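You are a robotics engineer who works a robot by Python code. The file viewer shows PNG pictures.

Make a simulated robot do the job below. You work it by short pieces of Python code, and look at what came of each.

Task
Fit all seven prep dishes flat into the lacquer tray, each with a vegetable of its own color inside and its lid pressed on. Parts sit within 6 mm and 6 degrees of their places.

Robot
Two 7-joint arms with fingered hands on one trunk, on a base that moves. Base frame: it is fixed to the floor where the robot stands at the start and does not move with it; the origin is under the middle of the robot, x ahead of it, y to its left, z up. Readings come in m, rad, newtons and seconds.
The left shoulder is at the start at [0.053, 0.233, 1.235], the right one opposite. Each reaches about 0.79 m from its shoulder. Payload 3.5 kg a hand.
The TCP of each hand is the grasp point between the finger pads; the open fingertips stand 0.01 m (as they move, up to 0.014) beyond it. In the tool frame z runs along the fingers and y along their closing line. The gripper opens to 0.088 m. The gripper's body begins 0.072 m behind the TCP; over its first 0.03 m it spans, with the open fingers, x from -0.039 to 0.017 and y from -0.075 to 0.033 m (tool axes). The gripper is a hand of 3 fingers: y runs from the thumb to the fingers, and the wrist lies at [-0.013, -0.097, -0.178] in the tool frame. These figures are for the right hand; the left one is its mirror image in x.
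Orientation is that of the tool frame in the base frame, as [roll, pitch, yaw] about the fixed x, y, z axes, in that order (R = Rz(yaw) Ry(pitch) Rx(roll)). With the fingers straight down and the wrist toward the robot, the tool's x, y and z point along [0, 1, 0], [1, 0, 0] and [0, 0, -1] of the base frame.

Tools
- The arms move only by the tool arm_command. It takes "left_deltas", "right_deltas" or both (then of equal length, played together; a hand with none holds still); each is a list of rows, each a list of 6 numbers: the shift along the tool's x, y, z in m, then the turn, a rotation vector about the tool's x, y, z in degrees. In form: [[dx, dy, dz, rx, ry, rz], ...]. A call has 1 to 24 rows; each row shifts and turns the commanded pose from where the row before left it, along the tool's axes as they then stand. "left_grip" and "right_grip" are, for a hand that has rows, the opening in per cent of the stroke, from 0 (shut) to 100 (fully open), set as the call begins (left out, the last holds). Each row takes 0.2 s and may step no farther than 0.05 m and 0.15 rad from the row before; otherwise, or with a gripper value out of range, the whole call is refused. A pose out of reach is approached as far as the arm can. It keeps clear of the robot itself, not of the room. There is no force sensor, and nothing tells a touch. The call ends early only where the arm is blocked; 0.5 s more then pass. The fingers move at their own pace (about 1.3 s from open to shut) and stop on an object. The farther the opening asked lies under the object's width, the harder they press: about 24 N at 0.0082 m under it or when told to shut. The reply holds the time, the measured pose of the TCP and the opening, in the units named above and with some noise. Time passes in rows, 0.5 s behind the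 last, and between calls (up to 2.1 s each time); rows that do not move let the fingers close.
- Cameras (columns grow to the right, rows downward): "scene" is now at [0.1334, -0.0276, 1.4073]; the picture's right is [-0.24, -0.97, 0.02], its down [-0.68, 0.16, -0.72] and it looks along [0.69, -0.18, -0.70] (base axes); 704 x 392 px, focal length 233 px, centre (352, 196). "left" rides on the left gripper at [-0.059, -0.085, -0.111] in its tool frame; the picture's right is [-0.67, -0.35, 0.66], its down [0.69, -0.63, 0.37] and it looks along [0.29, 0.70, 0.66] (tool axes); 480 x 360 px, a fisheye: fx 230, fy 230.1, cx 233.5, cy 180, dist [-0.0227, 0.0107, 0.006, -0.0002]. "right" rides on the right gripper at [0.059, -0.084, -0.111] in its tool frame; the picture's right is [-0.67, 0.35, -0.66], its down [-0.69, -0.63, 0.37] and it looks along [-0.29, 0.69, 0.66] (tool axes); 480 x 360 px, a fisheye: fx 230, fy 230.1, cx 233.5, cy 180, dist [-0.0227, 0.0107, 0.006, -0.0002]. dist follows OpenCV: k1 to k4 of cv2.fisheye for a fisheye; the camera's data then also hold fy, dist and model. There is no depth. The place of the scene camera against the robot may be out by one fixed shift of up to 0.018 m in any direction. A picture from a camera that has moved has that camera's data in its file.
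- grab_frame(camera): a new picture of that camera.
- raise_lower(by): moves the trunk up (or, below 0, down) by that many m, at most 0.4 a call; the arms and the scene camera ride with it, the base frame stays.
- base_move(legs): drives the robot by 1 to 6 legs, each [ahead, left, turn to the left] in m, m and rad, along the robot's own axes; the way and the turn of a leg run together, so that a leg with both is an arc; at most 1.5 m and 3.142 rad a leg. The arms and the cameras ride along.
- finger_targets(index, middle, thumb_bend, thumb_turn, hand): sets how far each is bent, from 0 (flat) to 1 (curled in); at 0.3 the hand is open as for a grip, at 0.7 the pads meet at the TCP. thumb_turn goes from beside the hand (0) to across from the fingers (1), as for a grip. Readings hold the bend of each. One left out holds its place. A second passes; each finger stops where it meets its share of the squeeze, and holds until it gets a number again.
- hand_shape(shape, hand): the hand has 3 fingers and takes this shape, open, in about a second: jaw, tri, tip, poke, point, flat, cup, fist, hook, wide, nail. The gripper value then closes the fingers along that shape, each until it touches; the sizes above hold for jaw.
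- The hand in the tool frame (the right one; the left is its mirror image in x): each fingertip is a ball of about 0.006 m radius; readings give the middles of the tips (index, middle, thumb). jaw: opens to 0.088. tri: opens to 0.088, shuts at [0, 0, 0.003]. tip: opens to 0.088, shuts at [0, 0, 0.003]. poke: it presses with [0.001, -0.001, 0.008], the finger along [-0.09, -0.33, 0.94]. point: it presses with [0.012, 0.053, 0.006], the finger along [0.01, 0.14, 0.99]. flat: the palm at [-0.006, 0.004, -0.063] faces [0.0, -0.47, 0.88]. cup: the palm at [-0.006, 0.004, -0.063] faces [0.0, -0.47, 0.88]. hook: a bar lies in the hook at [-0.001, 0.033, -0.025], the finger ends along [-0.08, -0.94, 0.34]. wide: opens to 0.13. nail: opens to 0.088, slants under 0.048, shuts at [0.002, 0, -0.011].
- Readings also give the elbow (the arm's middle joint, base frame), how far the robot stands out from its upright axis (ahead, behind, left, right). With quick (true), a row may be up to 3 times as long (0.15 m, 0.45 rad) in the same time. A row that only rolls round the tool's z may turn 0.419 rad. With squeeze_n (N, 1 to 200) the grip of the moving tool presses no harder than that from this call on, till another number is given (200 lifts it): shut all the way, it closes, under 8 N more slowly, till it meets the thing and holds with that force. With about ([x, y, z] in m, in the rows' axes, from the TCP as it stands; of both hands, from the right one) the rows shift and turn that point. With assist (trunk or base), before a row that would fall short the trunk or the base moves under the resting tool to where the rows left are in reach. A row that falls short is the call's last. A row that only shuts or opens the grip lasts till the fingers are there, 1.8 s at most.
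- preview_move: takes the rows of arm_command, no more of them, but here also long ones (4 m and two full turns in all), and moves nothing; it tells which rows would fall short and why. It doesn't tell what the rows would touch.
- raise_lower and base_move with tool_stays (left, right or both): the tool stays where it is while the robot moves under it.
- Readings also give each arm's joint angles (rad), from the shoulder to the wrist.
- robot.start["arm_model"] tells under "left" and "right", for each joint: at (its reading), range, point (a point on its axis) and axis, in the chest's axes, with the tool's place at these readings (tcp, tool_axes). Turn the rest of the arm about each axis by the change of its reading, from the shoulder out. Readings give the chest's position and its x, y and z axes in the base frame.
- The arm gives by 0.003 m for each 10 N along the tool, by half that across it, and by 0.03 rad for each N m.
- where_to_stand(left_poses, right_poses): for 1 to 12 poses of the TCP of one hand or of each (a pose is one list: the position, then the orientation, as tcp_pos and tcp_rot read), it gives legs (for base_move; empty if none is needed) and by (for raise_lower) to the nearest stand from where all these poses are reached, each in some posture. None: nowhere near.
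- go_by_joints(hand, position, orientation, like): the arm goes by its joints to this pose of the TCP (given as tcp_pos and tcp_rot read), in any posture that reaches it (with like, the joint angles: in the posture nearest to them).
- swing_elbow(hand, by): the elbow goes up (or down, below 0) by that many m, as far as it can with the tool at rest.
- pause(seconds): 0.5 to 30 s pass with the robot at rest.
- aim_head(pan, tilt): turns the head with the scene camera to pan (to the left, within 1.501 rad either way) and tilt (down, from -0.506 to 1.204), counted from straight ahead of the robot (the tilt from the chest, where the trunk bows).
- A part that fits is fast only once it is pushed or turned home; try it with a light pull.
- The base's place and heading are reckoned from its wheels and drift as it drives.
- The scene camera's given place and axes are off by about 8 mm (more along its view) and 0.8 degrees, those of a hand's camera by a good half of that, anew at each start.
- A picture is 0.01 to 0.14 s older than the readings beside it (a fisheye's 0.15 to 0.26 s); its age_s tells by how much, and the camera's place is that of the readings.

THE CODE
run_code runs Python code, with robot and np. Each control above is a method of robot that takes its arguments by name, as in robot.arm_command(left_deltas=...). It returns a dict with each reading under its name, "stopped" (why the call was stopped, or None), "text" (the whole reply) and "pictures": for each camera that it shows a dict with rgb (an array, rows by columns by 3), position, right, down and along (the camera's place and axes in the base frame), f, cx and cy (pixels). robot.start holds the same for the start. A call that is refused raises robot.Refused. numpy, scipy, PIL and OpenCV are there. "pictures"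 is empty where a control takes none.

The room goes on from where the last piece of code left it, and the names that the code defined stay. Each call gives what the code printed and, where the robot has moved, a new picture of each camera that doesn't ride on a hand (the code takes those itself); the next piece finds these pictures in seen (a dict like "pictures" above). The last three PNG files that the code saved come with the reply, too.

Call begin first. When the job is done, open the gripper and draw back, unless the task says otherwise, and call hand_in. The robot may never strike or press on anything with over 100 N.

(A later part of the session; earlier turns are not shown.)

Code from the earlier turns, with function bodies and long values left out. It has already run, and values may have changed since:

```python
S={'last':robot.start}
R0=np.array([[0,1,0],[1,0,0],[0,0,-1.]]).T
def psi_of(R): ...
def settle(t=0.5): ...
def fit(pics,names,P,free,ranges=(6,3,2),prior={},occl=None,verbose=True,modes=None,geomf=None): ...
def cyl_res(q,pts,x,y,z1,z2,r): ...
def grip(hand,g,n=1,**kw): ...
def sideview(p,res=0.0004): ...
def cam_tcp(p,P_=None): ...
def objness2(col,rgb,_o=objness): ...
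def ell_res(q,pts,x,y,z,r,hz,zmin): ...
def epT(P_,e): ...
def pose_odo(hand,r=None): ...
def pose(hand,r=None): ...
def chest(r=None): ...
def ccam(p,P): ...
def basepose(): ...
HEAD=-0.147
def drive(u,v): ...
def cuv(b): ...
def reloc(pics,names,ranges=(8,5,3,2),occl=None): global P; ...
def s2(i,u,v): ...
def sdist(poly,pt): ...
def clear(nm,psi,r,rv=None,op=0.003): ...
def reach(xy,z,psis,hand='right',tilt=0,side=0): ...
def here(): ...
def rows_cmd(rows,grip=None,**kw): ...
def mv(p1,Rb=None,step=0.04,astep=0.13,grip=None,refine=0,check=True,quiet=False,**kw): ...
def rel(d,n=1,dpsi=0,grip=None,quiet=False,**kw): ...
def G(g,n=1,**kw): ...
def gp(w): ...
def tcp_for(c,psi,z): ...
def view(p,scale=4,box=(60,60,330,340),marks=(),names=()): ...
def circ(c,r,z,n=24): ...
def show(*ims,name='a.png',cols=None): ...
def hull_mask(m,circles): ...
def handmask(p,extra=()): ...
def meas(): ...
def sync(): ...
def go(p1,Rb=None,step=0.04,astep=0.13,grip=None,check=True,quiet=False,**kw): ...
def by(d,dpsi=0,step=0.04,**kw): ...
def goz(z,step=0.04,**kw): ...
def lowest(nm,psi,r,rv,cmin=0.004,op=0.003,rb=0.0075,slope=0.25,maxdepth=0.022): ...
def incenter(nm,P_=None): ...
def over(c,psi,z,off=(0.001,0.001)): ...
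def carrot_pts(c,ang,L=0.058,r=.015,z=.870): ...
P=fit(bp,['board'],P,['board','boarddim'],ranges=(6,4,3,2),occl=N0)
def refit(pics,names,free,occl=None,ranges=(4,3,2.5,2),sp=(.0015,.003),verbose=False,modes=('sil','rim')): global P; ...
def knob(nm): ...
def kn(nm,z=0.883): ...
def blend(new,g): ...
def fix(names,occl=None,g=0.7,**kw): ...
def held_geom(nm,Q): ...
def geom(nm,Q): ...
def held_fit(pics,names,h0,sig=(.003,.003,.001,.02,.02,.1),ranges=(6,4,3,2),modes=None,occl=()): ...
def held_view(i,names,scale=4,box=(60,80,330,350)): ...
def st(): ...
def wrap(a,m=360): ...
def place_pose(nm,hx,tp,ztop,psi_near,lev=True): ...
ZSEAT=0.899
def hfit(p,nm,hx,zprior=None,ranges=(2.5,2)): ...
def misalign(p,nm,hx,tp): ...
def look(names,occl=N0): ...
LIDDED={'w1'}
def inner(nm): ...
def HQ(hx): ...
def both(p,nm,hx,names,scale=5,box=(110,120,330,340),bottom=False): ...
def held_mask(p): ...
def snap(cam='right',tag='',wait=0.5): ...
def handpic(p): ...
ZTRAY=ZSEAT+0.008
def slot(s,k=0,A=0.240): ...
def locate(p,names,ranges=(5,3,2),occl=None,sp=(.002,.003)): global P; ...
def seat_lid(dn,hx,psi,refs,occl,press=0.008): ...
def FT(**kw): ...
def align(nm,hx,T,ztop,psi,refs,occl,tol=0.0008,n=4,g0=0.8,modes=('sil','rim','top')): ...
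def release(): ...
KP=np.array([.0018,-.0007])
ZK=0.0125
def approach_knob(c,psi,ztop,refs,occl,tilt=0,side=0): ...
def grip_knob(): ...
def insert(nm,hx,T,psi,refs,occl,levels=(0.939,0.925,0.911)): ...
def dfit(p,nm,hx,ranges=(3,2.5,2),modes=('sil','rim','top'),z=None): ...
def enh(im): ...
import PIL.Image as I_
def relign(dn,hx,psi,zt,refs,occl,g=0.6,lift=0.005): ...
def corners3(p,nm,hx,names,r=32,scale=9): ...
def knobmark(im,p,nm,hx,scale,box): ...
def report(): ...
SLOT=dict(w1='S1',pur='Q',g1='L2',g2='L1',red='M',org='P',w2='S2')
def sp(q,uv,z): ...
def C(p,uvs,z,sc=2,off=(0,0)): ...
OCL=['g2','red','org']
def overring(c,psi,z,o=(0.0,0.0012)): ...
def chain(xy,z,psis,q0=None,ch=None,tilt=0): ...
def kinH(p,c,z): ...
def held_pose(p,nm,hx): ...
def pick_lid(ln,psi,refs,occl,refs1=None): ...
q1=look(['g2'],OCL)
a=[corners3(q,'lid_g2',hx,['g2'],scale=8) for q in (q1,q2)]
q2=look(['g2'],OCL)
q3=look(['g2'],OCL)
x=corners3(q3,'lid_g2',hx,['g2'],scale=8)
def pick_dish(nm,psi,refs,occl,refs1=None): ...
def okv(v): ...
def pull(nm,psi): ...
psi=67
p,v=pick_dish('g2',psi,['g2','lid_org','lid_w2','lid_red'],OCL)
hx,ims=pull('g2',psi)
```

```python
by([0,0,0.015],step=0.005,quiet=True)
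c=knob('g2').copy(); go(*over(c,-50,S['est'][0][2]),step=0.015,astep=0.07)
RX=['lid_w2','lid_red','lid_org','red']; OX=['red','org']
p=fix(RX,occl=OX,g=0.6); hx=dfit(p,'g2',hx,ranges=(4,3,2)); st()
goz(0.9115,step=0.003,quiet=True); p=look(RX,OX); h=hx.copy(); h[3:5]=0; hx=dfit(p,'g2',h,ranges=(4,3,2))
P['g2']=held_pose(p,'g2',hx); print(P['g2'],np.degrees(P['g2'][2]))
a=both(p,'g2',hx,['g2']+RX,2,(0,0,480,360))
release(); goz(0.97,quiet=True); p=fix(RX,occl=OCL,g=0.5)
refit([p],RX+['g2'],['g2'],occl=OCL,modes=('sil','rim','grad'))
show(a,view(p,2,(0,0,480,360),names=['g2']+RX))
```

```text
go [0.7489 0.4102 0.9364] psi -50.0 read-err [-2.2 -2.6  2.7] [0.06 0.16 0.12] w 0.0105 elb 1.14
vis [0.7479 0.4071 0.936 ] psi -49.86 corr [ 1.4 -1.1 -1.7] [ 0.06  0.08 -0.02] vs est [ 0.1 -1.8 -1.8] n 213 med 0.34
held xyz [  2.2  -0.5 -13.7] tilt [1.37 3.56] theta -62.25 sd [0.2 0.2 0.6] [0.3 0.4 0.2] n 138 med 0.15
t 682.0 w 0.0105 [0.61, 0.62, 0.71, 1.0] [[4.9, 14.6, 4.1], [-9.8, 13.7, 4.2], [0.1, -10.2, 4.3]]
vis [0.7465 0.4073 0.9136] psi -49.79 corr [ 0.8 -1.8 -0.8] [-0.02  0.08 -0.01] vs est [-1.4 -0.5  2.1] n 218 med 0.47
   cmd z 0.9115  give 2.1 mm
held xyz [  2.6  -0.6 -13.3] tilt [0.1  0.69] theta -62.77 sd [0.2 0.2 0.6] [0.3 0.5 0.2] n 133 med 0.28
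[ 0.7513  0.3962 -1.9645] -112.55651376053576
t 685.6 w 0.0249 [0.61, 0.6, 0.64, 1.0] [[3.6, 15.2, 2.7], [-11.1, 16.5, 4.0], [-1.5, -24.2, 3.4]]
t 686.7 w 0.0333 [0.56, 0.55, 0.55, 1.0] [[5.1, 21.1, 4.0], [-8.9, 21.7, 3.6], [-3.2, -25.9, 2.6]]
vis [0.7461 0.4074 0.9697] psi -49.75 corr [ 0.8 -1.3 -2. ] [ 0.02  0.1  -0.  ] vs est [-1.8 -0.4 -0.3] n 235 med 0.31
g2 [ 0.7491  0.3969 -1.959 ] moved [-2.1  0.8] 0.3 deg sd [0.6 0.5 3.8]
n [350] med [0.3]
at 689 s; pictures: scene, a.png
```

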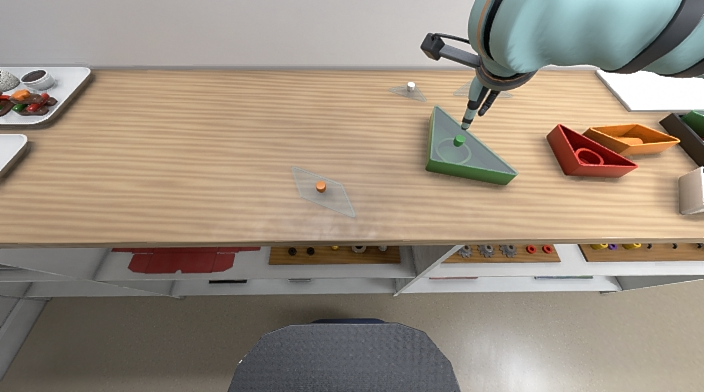

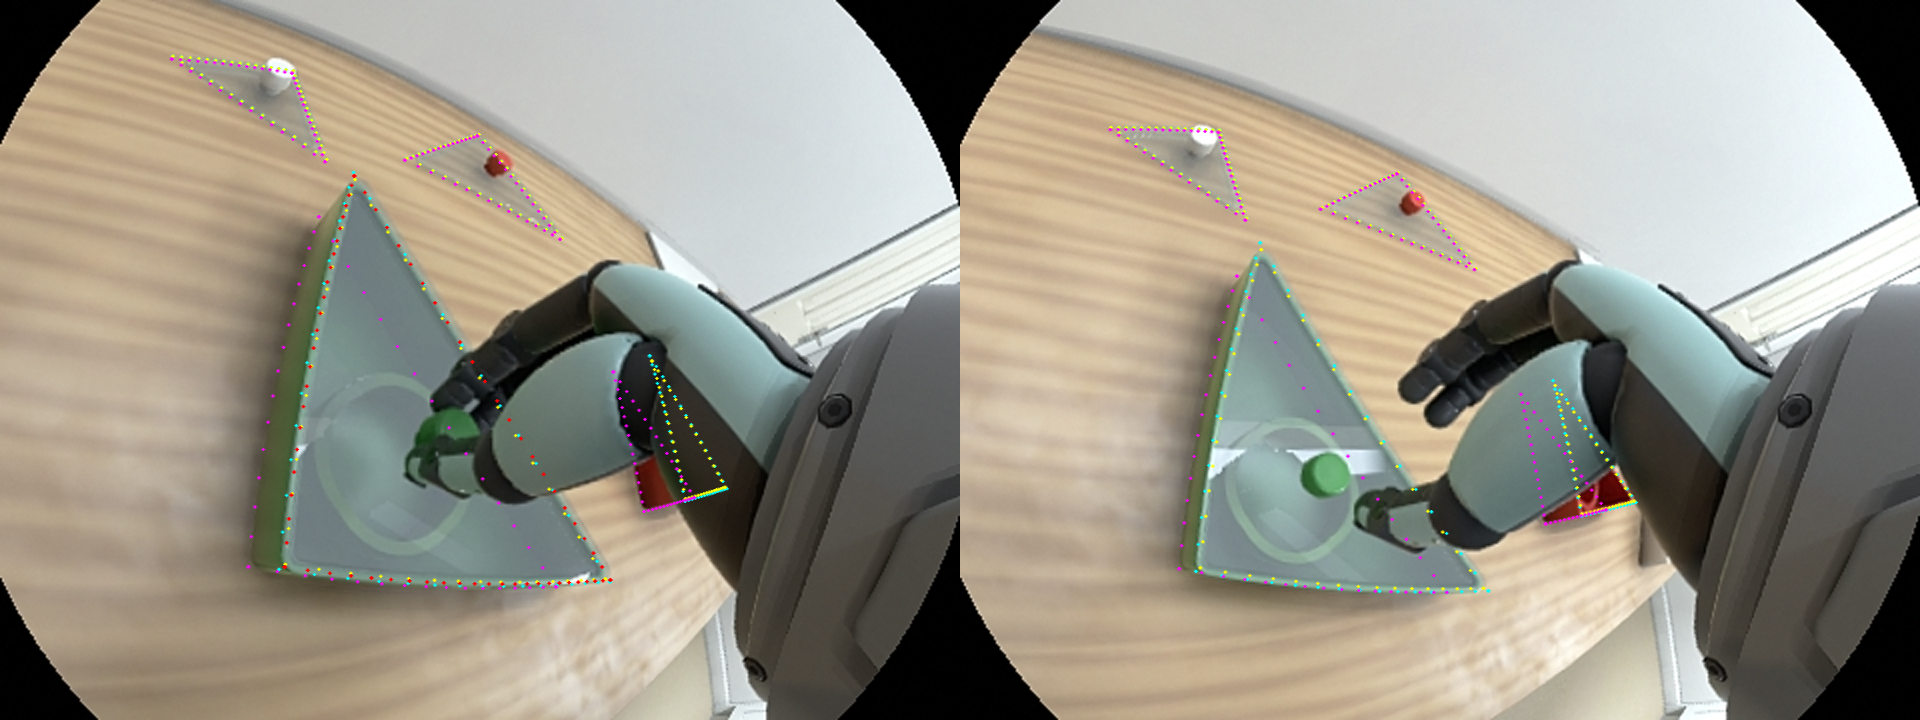

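```python
def chest_at(u,v,dz=0):
    t,R=chest(); b=basepose(); eu=np.array([np.cos(HEAD),np.sin(HEAD)]); ev=np.array([-eu[1],eu[0]]); tgt=np.array([0.503,0])-u*eu+v*ev
    return t+np.r_[tgt-b[:2],dz],R
def sknob(nm): Z=dict(P); Z[nm]=slot(SLOT[nm]); return incenter(nm,Z)
for u,v in ((0.315,0.0),(0.36,0.0),(0.36,-0.08)):
    print(u,v,chain(sknob('g2'),0.92,range(30,101,10),q0=np.array([1.4,1.0,-1.2,1.7,1.5,-1.5,1.0]),ch=chest_at(u,v)))
psi=103
go(*over(knob('g2'),20,0.975),quiet=True)
p,v=pick_dish('g2',psi,['g2','lid_org','lid_w2','lid_red'],OCL)
assert okv(v)
hx,ims=pull('g2',psi); show(*ims)
```

```text
0.315 0.0 30:2.2/1.14/0.4 40:2.1/1.12/0.4 50:2.0/1.09/0.5 60:1.9/1.06/0.6 70:1.9/1.04/0.5 80:1.8/1.03/0.4 90:1.7/1.03/0.3 100:1.6/1.04/0.2
0.36 0.0 30:2.0/1.11/0.5 40:1.9/1.09/0.6 50:1.8/1.07/0.7 60:1.7/1.04/0.6 70:1.7/1.03/0.5 80:1.6/1.02/0.4 90:1.5/1.02/0.3 100:1.4/1.03/0.2
0.36 -0.08 30:2.0/1.09/0.5 40:2.0/1.08/0.5 50:1.9/1.06/0.6 60:1.8/1.05/0.7 70:1.8/1.03/0.7 80:1.7/1.03/0.6 90:1.6/1.02/0.5 100:1.5/1.02/0.3
go [0.7443 0.4064 0.97  ] psi 103.0 read-err [1.3 1.6 2. ] [-0.13  0.15  0.08] w 0.0356 elb 1.07
vis [0.7464 0.4092 0.9695] psi 102.82 corr [ 1.3  1.2 -1.8] [-0.06 -0.04 -0.09] vs est [ 1.5  2.  -1.5] n 317 med 0.20
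g2 [ 0.749   0.3971 -1.9565] moved [-0.2  0.1] 0.1 deg sd [0.7 0.8 3.1]
n [317] med [0.17]
vis [0.7448 0.4057 0.9408] psi 102.81 corr [-0.1  1.4 -1.7] [-0.09  0.   -0.09] vs est [-0.1  1.8 -0.7] n 305 med 0.25
vis [0.7447 0.4041 0.9292] psi 102.78 corr [ 0.2  1.3 -0.6] [-0.16 -0.07 -0.07] vs est [-0.2  0.2  0.7] n 296 med 0.27
vis [0.745  0.4037 0.913 ] psi 103.14 corr [ 0.   1.5 -1.3] [-0.12 -0.04 -0.13] vs est [ 0.2 -0.2  1.5] n 287 med 0.27
knob in H [  2.   -0.7 -14. ]
Traceback (most recent call last):
  File "code128", line 10, in <module>
    assert okv(v)
           ~~~^^^
AssertionError
at 699 s; pictures: scene
```

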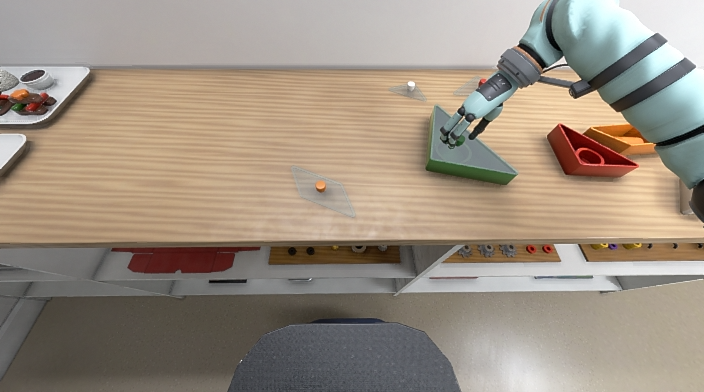

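```python
def trim(p,c,ztop,refs,occl,n=2):
    for i in range(n):
        v=kinH(p,c,ztop); e=v-np.array([KP[0],KP[1],-ZK])
        if abs(e[0])<0.0012 and abs(e[1])<0.001 and abs(e[2])<0.0009: return p,v
        t,R=cam_tcp(p); by((R@R0.T)@e,step=0.004,quiet=True); p=fix(refs,occl=occl,g=0.3)
    return p,kinH(p,c,ztop)
p,v=trim(p,knob('g2'),ZSEAT,['g2','lid_org','lid_w2','lid_red'],OCL)
assert okv(v)
hx,ims=pull('g2',psi); show(*ims)
```

```text
knob in H [  2.   -0.7 -14. ]
vis [0.7442 0.4036 0.9112] psi 103.13 corr [-0.3  1.6  0.2] [-0.12 -0.04 -0.15] vs est [-0.6 -0.4  0.7] n 285 med 0.28
knob in H [  1.9  -1.4 -12.2]
t 700.6 w 0.0237 [0.6, 0.59, 0.56, 1.0] [[5.7, 17.0, 3.9], [-9.8, 18.2, 3.9], [0.0, -21.2, 2.2]]
t 701.9 w 0.0105 [0.62, 0.62, 0.69, 1.0] [[5.3, 14.4, 3.2], [-8.8, 14.2, 4.3], [1.9, -10.8, 3.9]]
t 702.4 w 0.0102 [0.62, 0.61, 0.69, 1.0] [[5.5, 15.2, 2.6], [-8.6, 14.7, 4.1], [1.2, -10.0, 2.5]]
held xyz [  2.9  -0.5 -12.1] tilt [ 0.01 -0.39] theta -214.93 sd [0.1 0.5 0.6] [0.7 0.3 0.2] n 179 med 0.22
held xyz [  3.3  -0.7 -12.5] tilt [ 0.89 -1.81] theta -212.23 sd [0.1 0.5 0.6] [0.7 0.3 0.2] n 183 med 0.22
held xyz [  3.4   0.1 -12.8] tilt [ 2.79 -2.08] theta -212.26 sd [0.1 0.5 0.6] [0.6 0.3 0.1] n 186 med 0.15
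t 705.4 w 0.0102 [0.62, 0.61, 0.69, 1.0] [[5.5, 15.2, 2.6], [-8.6, 14.7, 4.1], [-0.2, -9.9, 3.5]]
at 705 s; pictures: scene, a.png
```

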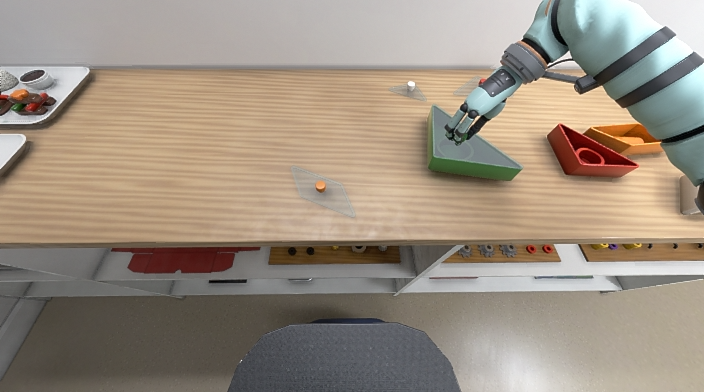

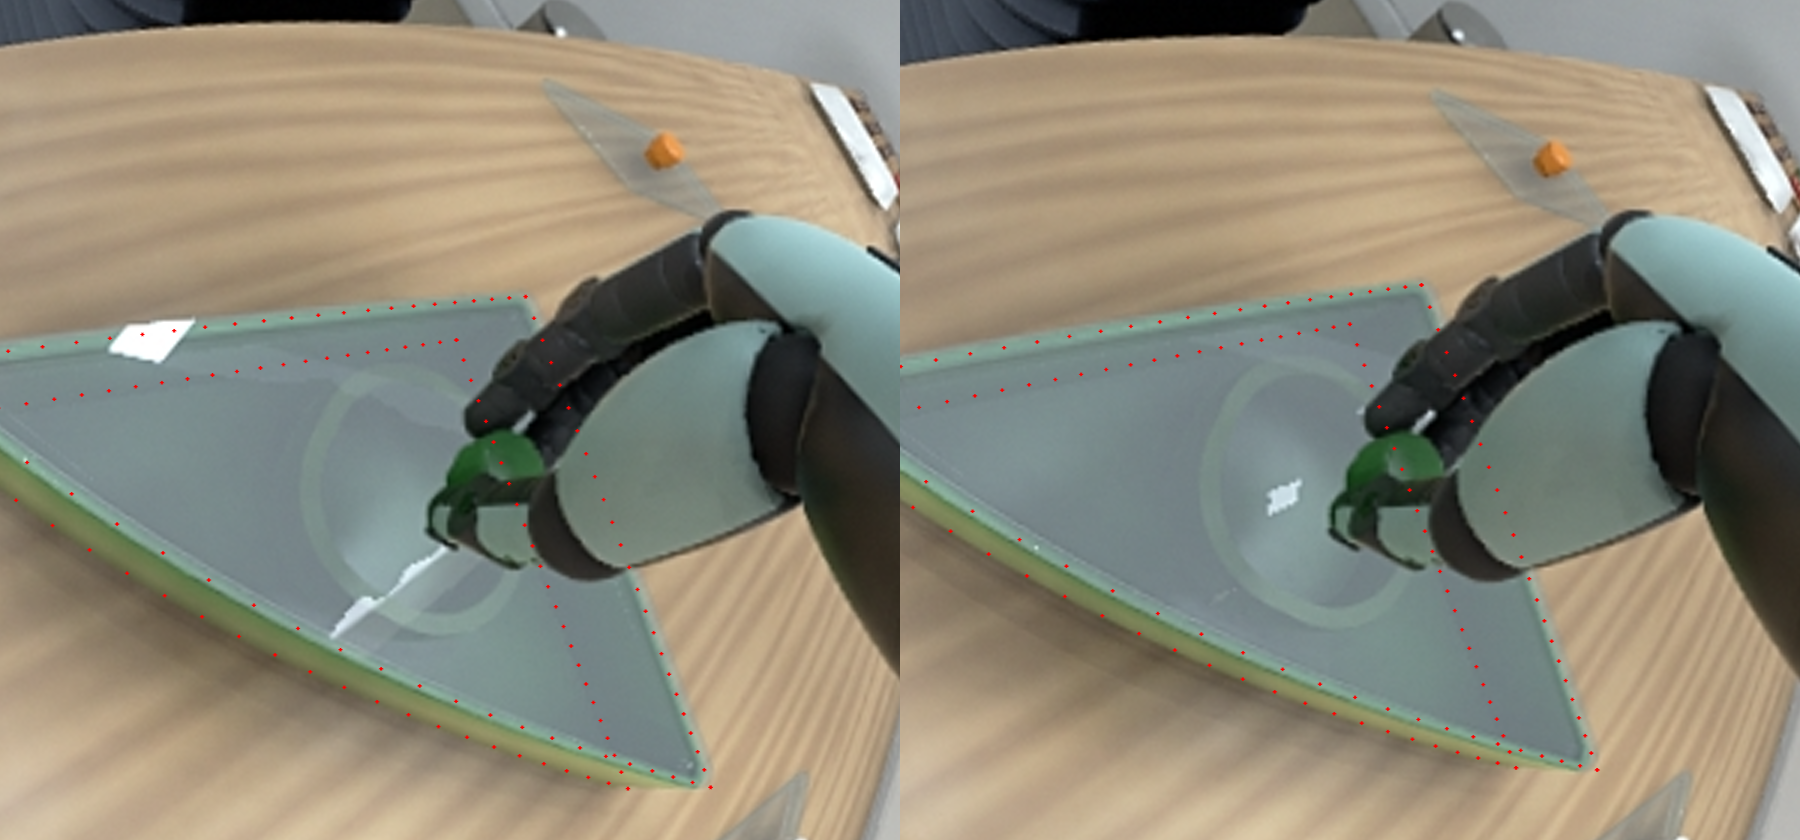

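```python
goz(0.945,step=0.006,quiet=True); p=snap(); hx=dfit(p,'g2',hx,ranges=(4,3,2))
T=slot('L1'); psi=wrap(np.degrees(T[2]-hx[5]),360); print(psi)
go(*place_pose('g2',hx,np.r_[0.72,0.40,T[2]],0.945,psi),step=0.012,astep=0.06); p=snap(); hx=dfit(p,'g2',hx,ranges=(4,3,2))
goz(0.995,step=0.01,quiet=True); settle(1.5); p=snap(); hx=dfit(p,'g2',hx,ranges=(4,3,2)); st(); print(S['last']['right_elbow'],S['last']['stands out'])
show(both(p,'g2',hx,[],3,(0,40,400,360),True))
```

```text
held xyz [  3.4   0.3 -13. ] tilt [ 2.58 -1.86] theta -212.26 sd [0.1 0.5 0.6] [0.6 0.3 0.2] n 187 med 0.16
67.29081767896616
go [0.7203 0.4068 0.9581] psi 67.2 read-err [-1.3 -2.5  0.9] [ 0.07 -0.22  0.43] w 0.0102 elb 1.07
held xyz [  3.6   0.8 -13.1] tilt [ 3.8  -2.96] theta -211.58 sd [0.2 0.5 0.6] [0.7 0.3 0.2] n 171 med 0.16
held xyz [  3.6   0.8 -13.3] tilt [ 4.45 -2.88] theta -211.61 sd [0.2 0.5 0.6] [0.7 0.3 0.2] n 174 med 0.16
t 713.9 w 0.0102 [0.62, 0.61, 0.69, 1.0] [[5.5, 15.2, 2.6], [-8.9, 16.4, 3.2], [-0.2, -9.9, 3.5]]
[0.4534, 0.175, 1.0904] [0.511, 0.261, 0.561, 0.565]
at 714 s; pictures: scene, a.png
```

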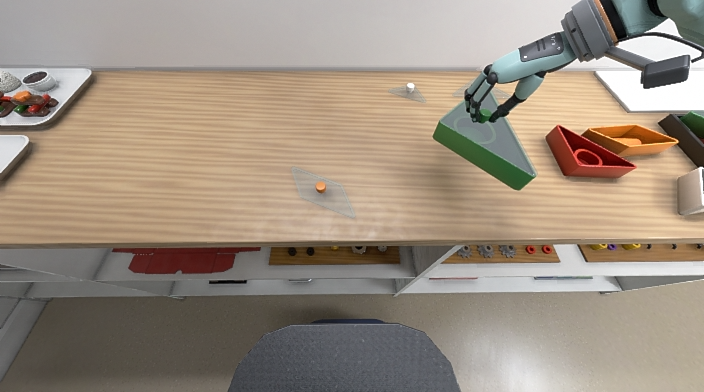

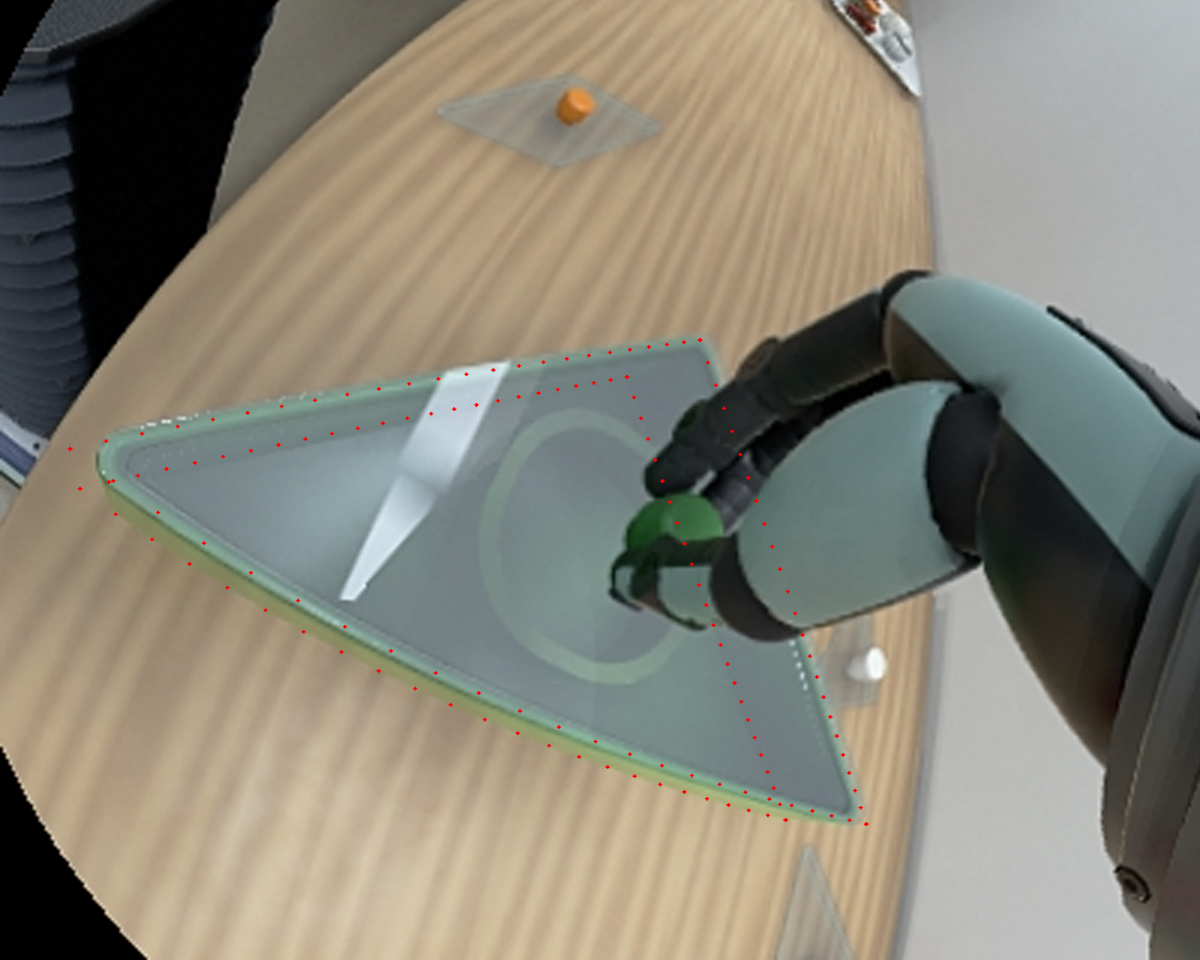

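```python
r=drive(0.35,-0.03); sync(); print(S['est'][0],psi_of(S['est'][1]))
OC2=['tray','w1','pur','g1','w2','org','red']; REF2=['tray','w1','pur','g1','board','org','w2','red']
p=snap(); hx=dfit(p,'g2',hx,ranges=(4,3,2)); p['mask']=p['hmask']|held_mask(p); st()
reloc([p],REF2,occl=OC2); sync(); print(S['est'][0],psi_of(S['est'][1]),sknob('g2'))
show(both(p,'g2',hx,REF2,3,(0,0,480,360),True))
```

```text
legs [[-0.028, -0.686, 0.0]] now [ 0.354  -0.0433] -0.15230106917971628 stands out [0.511, 0.259, 0.56, 0.566]
[ 0.5841 -0.2854  0.9954] 67.7130912929458
held xyz [  3.4   0.9 -12.8] tilt [ 4.27 -3.38] theta -211.70 sd [0.2 0.4 0.6] [0.6 0.3 0.1] n 168 med 0.13
t 718.7 w 0.0102 [0.62, 0.61, 0.69, 1.0] [[5.5, 15.2, 2.6], [-8.9, 16.4, 3.2], [-0.2, -9.9, 3.5]]
ep3 [0.0113 0.0058 0.0167] n [514] med [0.26]
[ 0.5943 -0.2795  0.9951] 68.03826644777726 [ 0.6103 -0.2945]
at 719 s; pictures: scene, a.png
```

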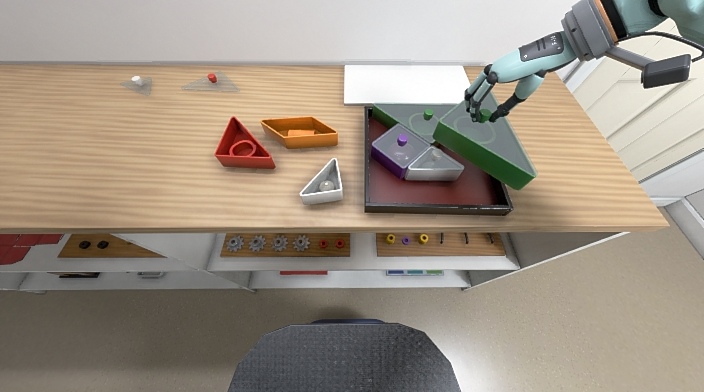

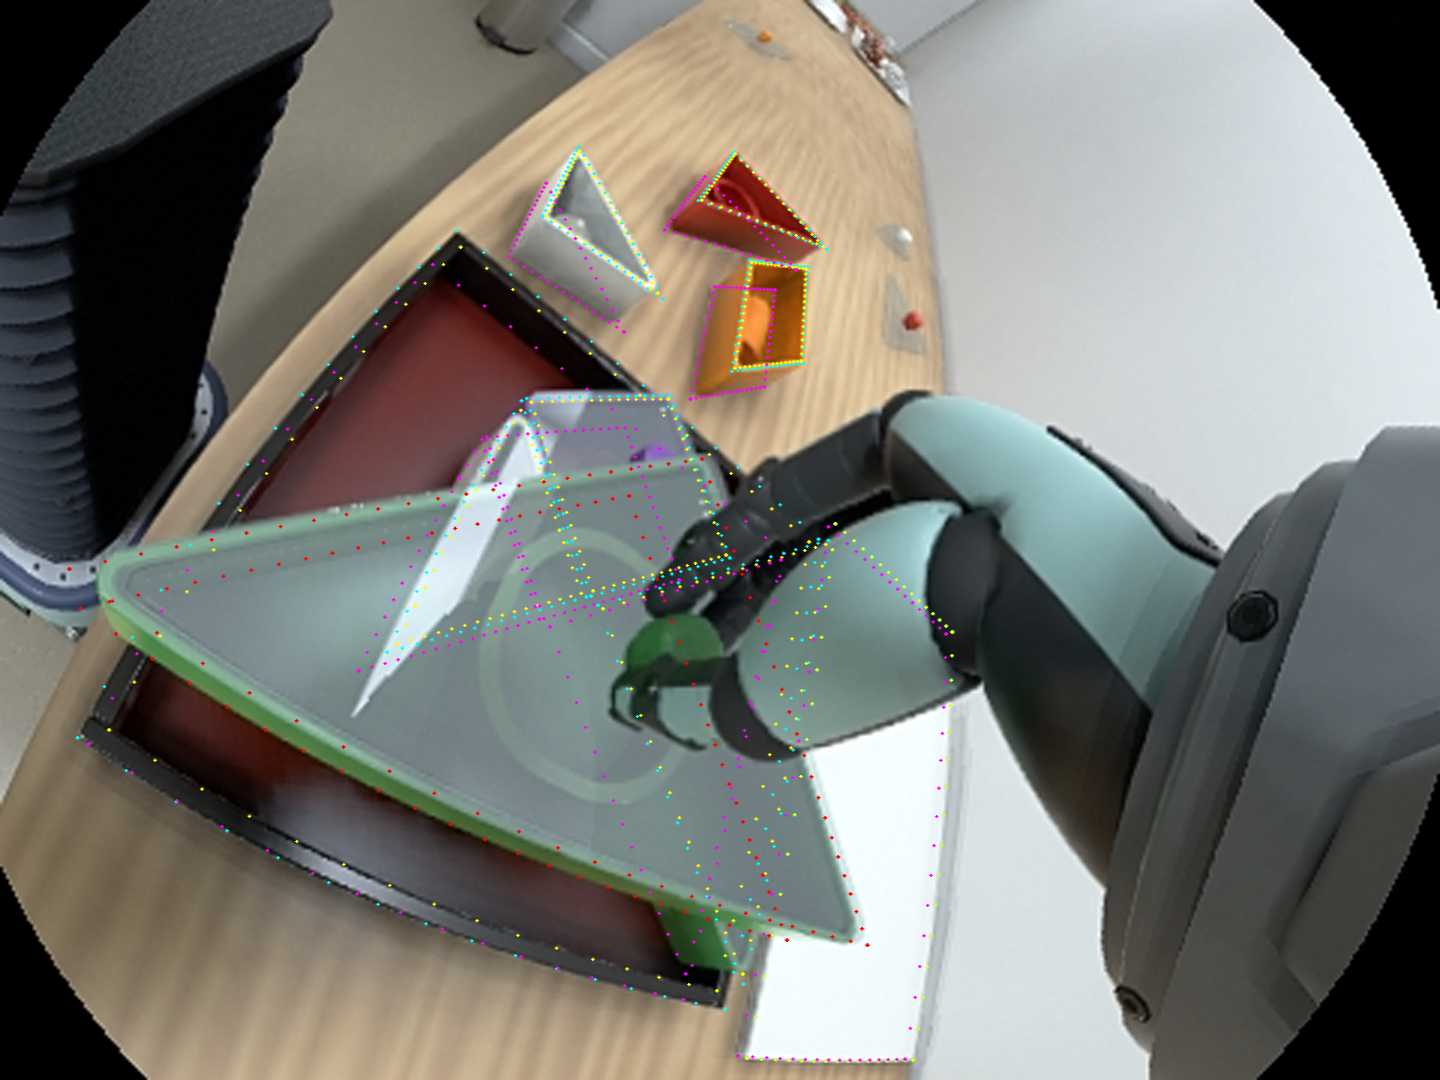

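```python
def tray_off(T,dx,dy): c,s_=np.cos(P['tray'][2]),np.sin(P['tray'][2]); return T+np.array([c*dx-s_*dy,s_*dx+c*dy,0])*0.001
T=tray_off(slot('L1'),0.4,-0.5); S['zk']=-0.013
go(*place_pose('g2',hx,T,0.975,psi),step=0.012,quiet=True)
hx,p=align('g2',hx,T,0.952,psi,REF2,OC2)
P['g2']=T.copy(); P['g2_z']=np.array([0.008])
show(both(p,'g2',hx,['tray','w1','pur','g1'],4,(0,40,400,360),True))
```

```text
vis [ 0.6095 -0.2986  0.9646] psi 66.67 corr [-1.3  0.9 -0.6] [ 0.    0.07 -0.05] vs est [-0.  -1.2 -0.5] n 553 med 0.27
held xyz [  3.5   1.4 -13.3] tilt [ 4.81 -3.85] theta -211.82 sd [0.2 0.5 0.6] [0.7 0.3 0.2] n 171 med 0.14
  part vs target: dxy mm [-0.5 -1. ] top z 0.9510 dth -0.06 tilt [ 0.5 -0.5]
vis [ 0.6103 -0.2975  0.9653] psi 66.58 corr [-0.3  0.7 -0.8] [-0.04  0.07  0.04] vs est [ 0.4 -0.  -0.3] n 560 med 0.28
held xyz [  3.5   1.5 -13.4] tilt [ 5.14 -3.95] theta -211.86 sd [0.2 0.5 0.6] [0.7 0.3 0.2] n 165 med 0.14
  part vs target: dxy mm [0.2 0.1] top z 0.9516 dth -0.17 tilt [ 0.4 -0.3]
at 722 s; pictures: scene, a.png
```

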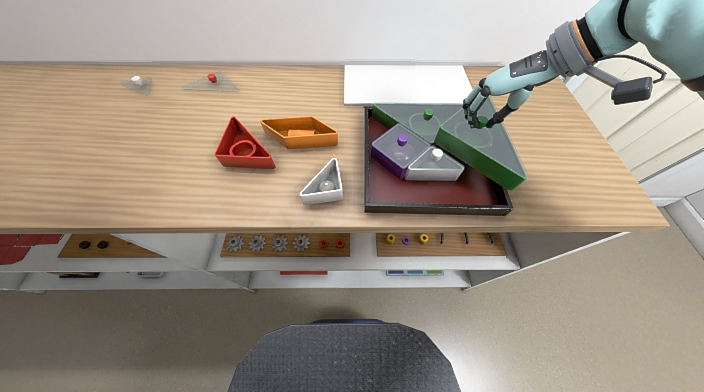

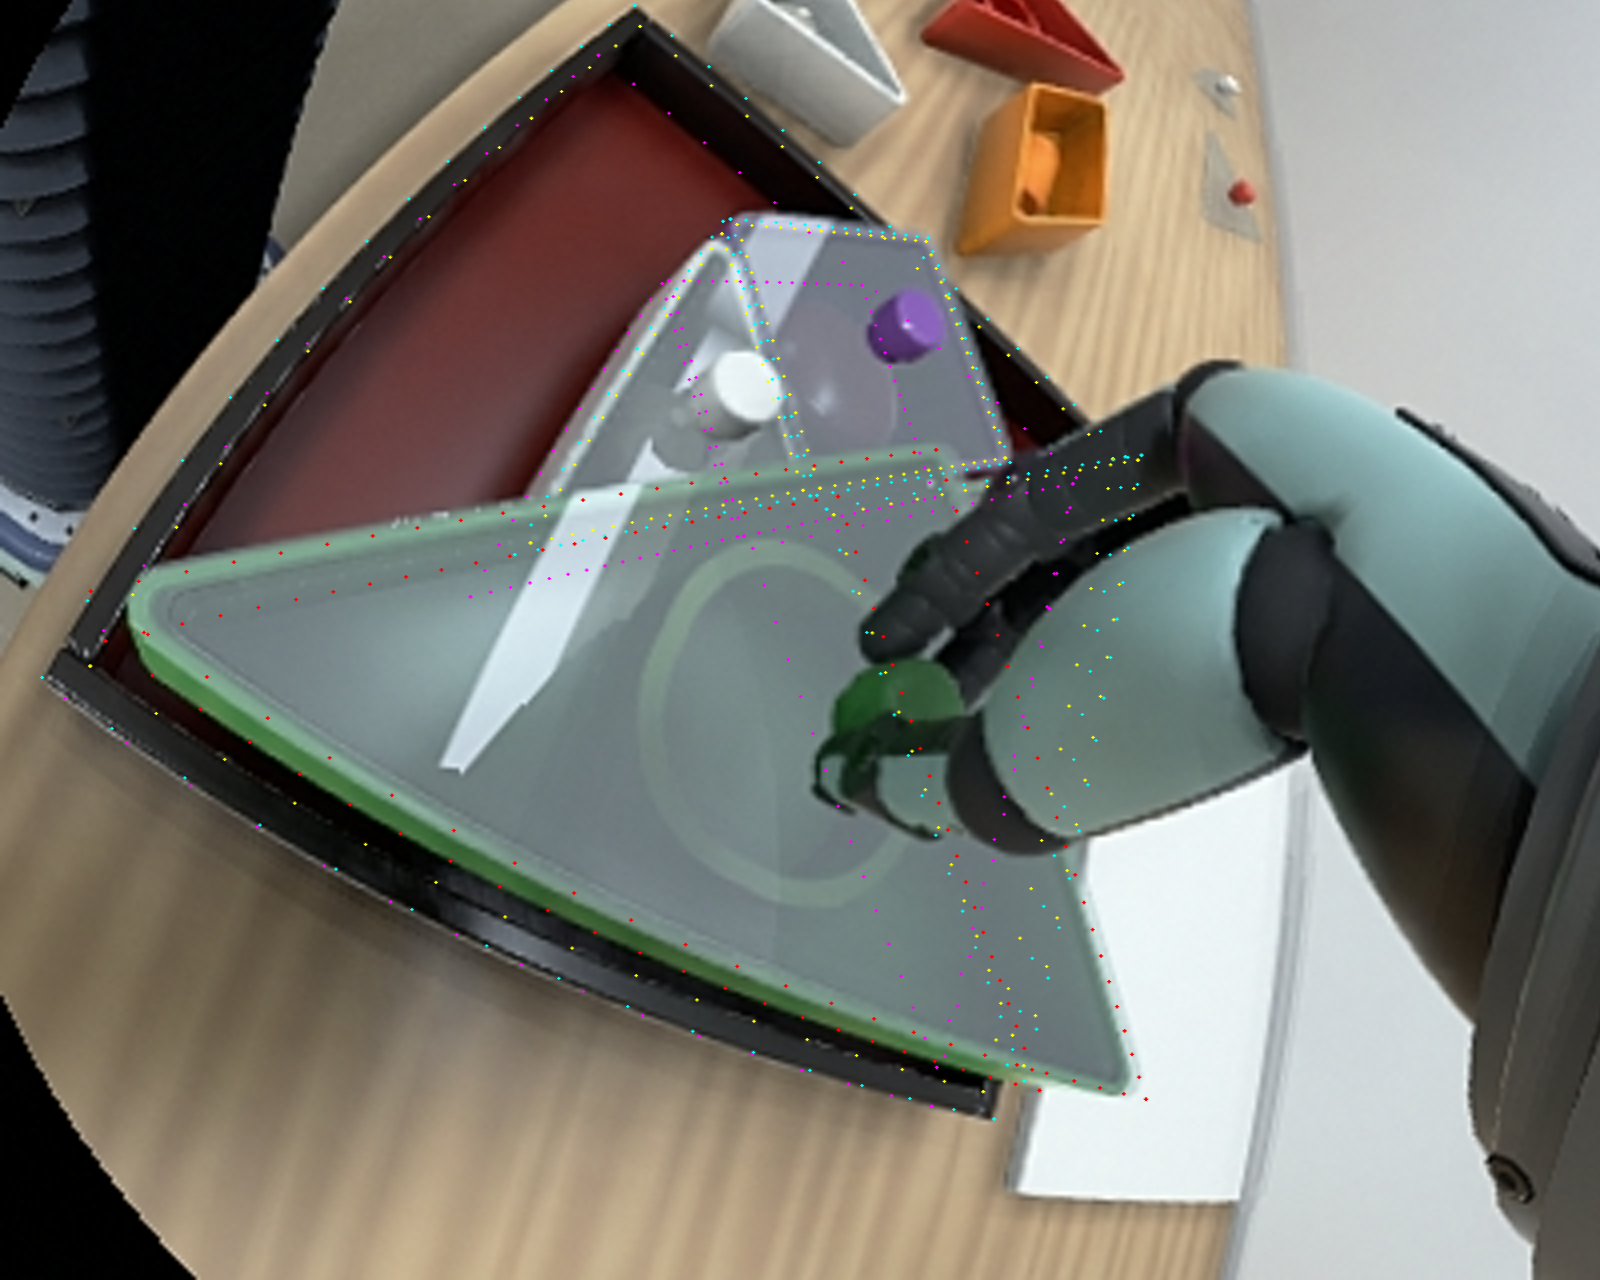

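```python
ok,qs,hx=insert('g2',hx,T,psi,REF2,OC2,levels=(0.940,0.930,0.921,0.912)); st(); print(ok)
show(both(qs[-1],'g2',hx,['tray','w1','pur','g1'],4,(0,40,400,360),False))
```

```text
vis [ 0.6103 -0.297   0.9541] psi 66.55 corr [-0.5  0.4  0.7] [-0.04  0.12 -0.01] vs est [0.3 0.5 0.4] n 563 med 0.31
held xyz [  2.8   2.6 -12.5] tilt [ 1.69 -1.57] theta -212.05 sd [0.2 0.5 0.7] [1.3 0.6 0.3] n 105 med 0.18
  part vs target: dxy mm [0.4 0.6] top z 0.9404 dth -0.17 tilt [-0.1 -0.2]
TOUCH? give 0.000409730680332121
t 723.7 w 0.0102 [0.62, 0.61, 0.69, 1.0] [[5.5, 15.2, 2.6], [-8.9, 16.4, 3.2], [-0.2, -9.9, 3.5]]
False
at 724 s; pictures: scene, a.png
```

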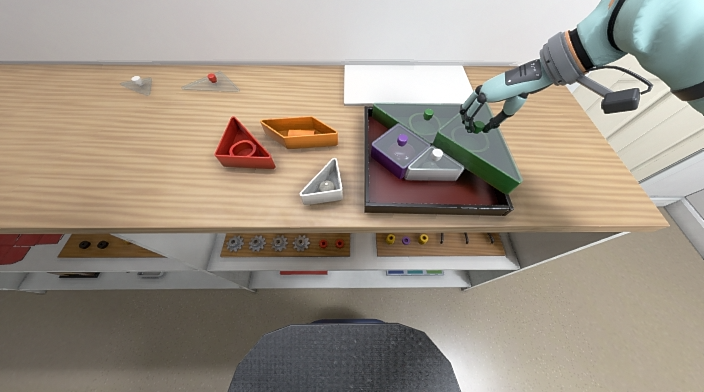

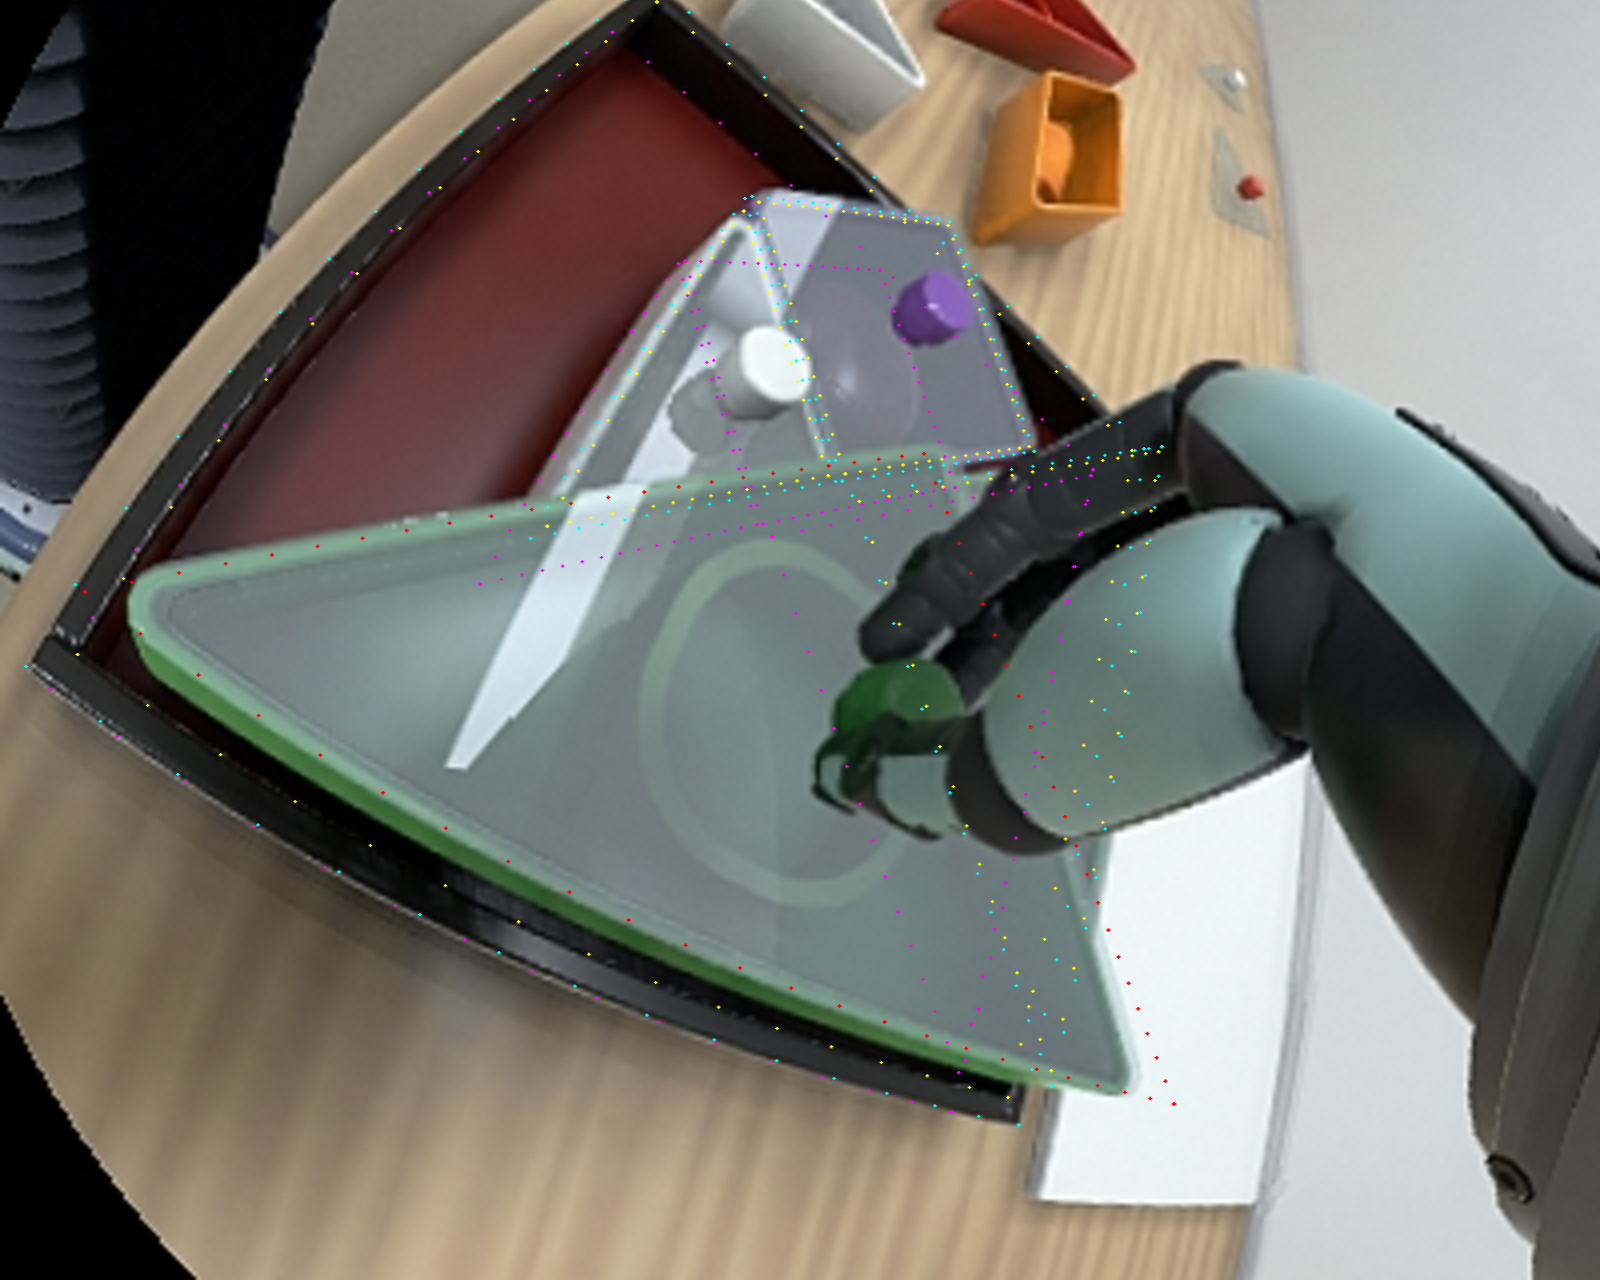

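```python
def dfit2(p,nm,hx,modes=('sil','rim','top'),ranges=(3,2.5,2)):
    Q=HQ(hx); Q=fit([handpic(p)],[nm],Q,['held'],ranges=ranges,occl=[],verbose=False,prior={'held':(np.array(hx,float),np.array([.0012,.0012,.0008,.03,.03,.1]))},modes=modes)
    h=Q['held']; print('held xyz',(h[:3]*1000).round(1),'tilt',np.degrees(h[3:5]).round(2),'theta %.2f'%np.degrees(h[5]),'n',len(S['rr'][0]),'med %.2f'%np.median(abs(S['rr'][0]))); return h
def insert(nm,hx,T,psi,refs,occl,levels=(0.939,0.930,0.921,0.913),modes=('rim','top')):
    qs=[]
    for z in levels:
        go(*place_pose(nm,hx,T,z,psi),step=0.004,quiet=True); S['held']=(nm,hx)
        p=snap(); p['vis']=locate(p,refs,occl=occl); give=p['vis'][0][2]-S['est'][0][2]
        h2=dfit2(p,nm,hx,modes=modes); misalign(p,nm,hx,T); qs.append(p)
        if give>0.003 or np.degrees(abs(h2[3:5]-hx[3:5])).max()>2.5 or abs(h2[2]-hx[2])>0.002:
            print('TOUCH? give',give); return False,qs,h2
        blend(p['vis'],0.4)
    go(*place_pose(nm,hx,T,ZTRAY-0.001,psi),step=0.003,quiet=True)
    p=look(refs,occl); misalign(p,nm,hx,T); qs.append(p)
    return True,qs,hx
hx=np.array([0.0035,0.0015,-0.0134,np.radians(5.14),np.radians(-3.95),np.radians(-211.86)])
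hx=dfit2(qs[-1],'g2',hx); S['held']=('g2',hx)
ok,qs,hx=insert('g2',hx,T,psi,REF2,OC2,levels=(0.931,0.922,0.913),modes=('sil','rim','top')); st(); print(ok)
show(both(qs[-1],'g2',hx,['tray','w1','pur','g1'],4,(0,40,400,360),False))
```

```text
held xyz [  3.5   1.4 -13.3] tilt [ 5.67 -4.12] theta -211.81 n 170 med 0.14
vis [ 0.6102 -0.2963  0.9458] psi 66.54 corr [-0.7  1.2  1.2] [0.03 0.05 0.01] vs est [0.5 1.1 1.1] n 549 med 0.27
held xyz [  3.5   1.5 -13.3] tilt [ 6.53 -4.18] theta -211.85 n 176 med 0.13
  part vs target: dxy mm [0.5 1.1] top z 0.9321 dth -0.09 tilt [0. 0.]
vis [ 0.609  -0.2957  0.936 ] psi 66.53 corr [1.  1.4 0.2] [-0.   -0.01 -0.  ] vs est [-0.8  1.6  0.4] n 545 med 0.29
held xyz [  3.4   1.2 -13.3] tilt [ 5.72 -4.42] theta -211.71 n 180 med 0.15
  part vs target: dxy mm [-0.8  1.6] top z 0.9224 dth -0.11 tilt [ 0. -0.]
vis [ 0.6095 -0.2963  0.9272] psi 66.51 corr [ 0.2 -0.4  1. ] [-0.05  0.02  0.01] vs est [-0.2  1.1  0.5] n 528 med 0.27
held xyz [  3.4   1.7 -13.3] tilt [ 6.88 -5.04] theta -211.73 n 175 med 0.13
  part vs target: dxy mm [-0.2  1.1] top z 0.9135 dth -0.12 tilt [0. 0.]
vis [ 0.6101 -0.2976  0.9213] psi 66.54 corr [0.4 0.6 0.8] [-0.04 -0.03 -0.03] vs est [ 0.4 -0.3  1.7] n 506 med 0.26
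   cmd z 0.9196  give 1.7 mm
  part vs target: dxy mm [ 0.4 -0.3] top z 0.9077 dth -0.09 tilt [0. 0.]
t 729.5 w 0.0101 [0.62, 0.61, 0.69, 1.0] [[5.5, 15.2, 2.6], [-8.9, 16.4, 3.2], [-0.2, -9.9, 3.5]]
True
at 729 s; pictures: scene, a.png
```

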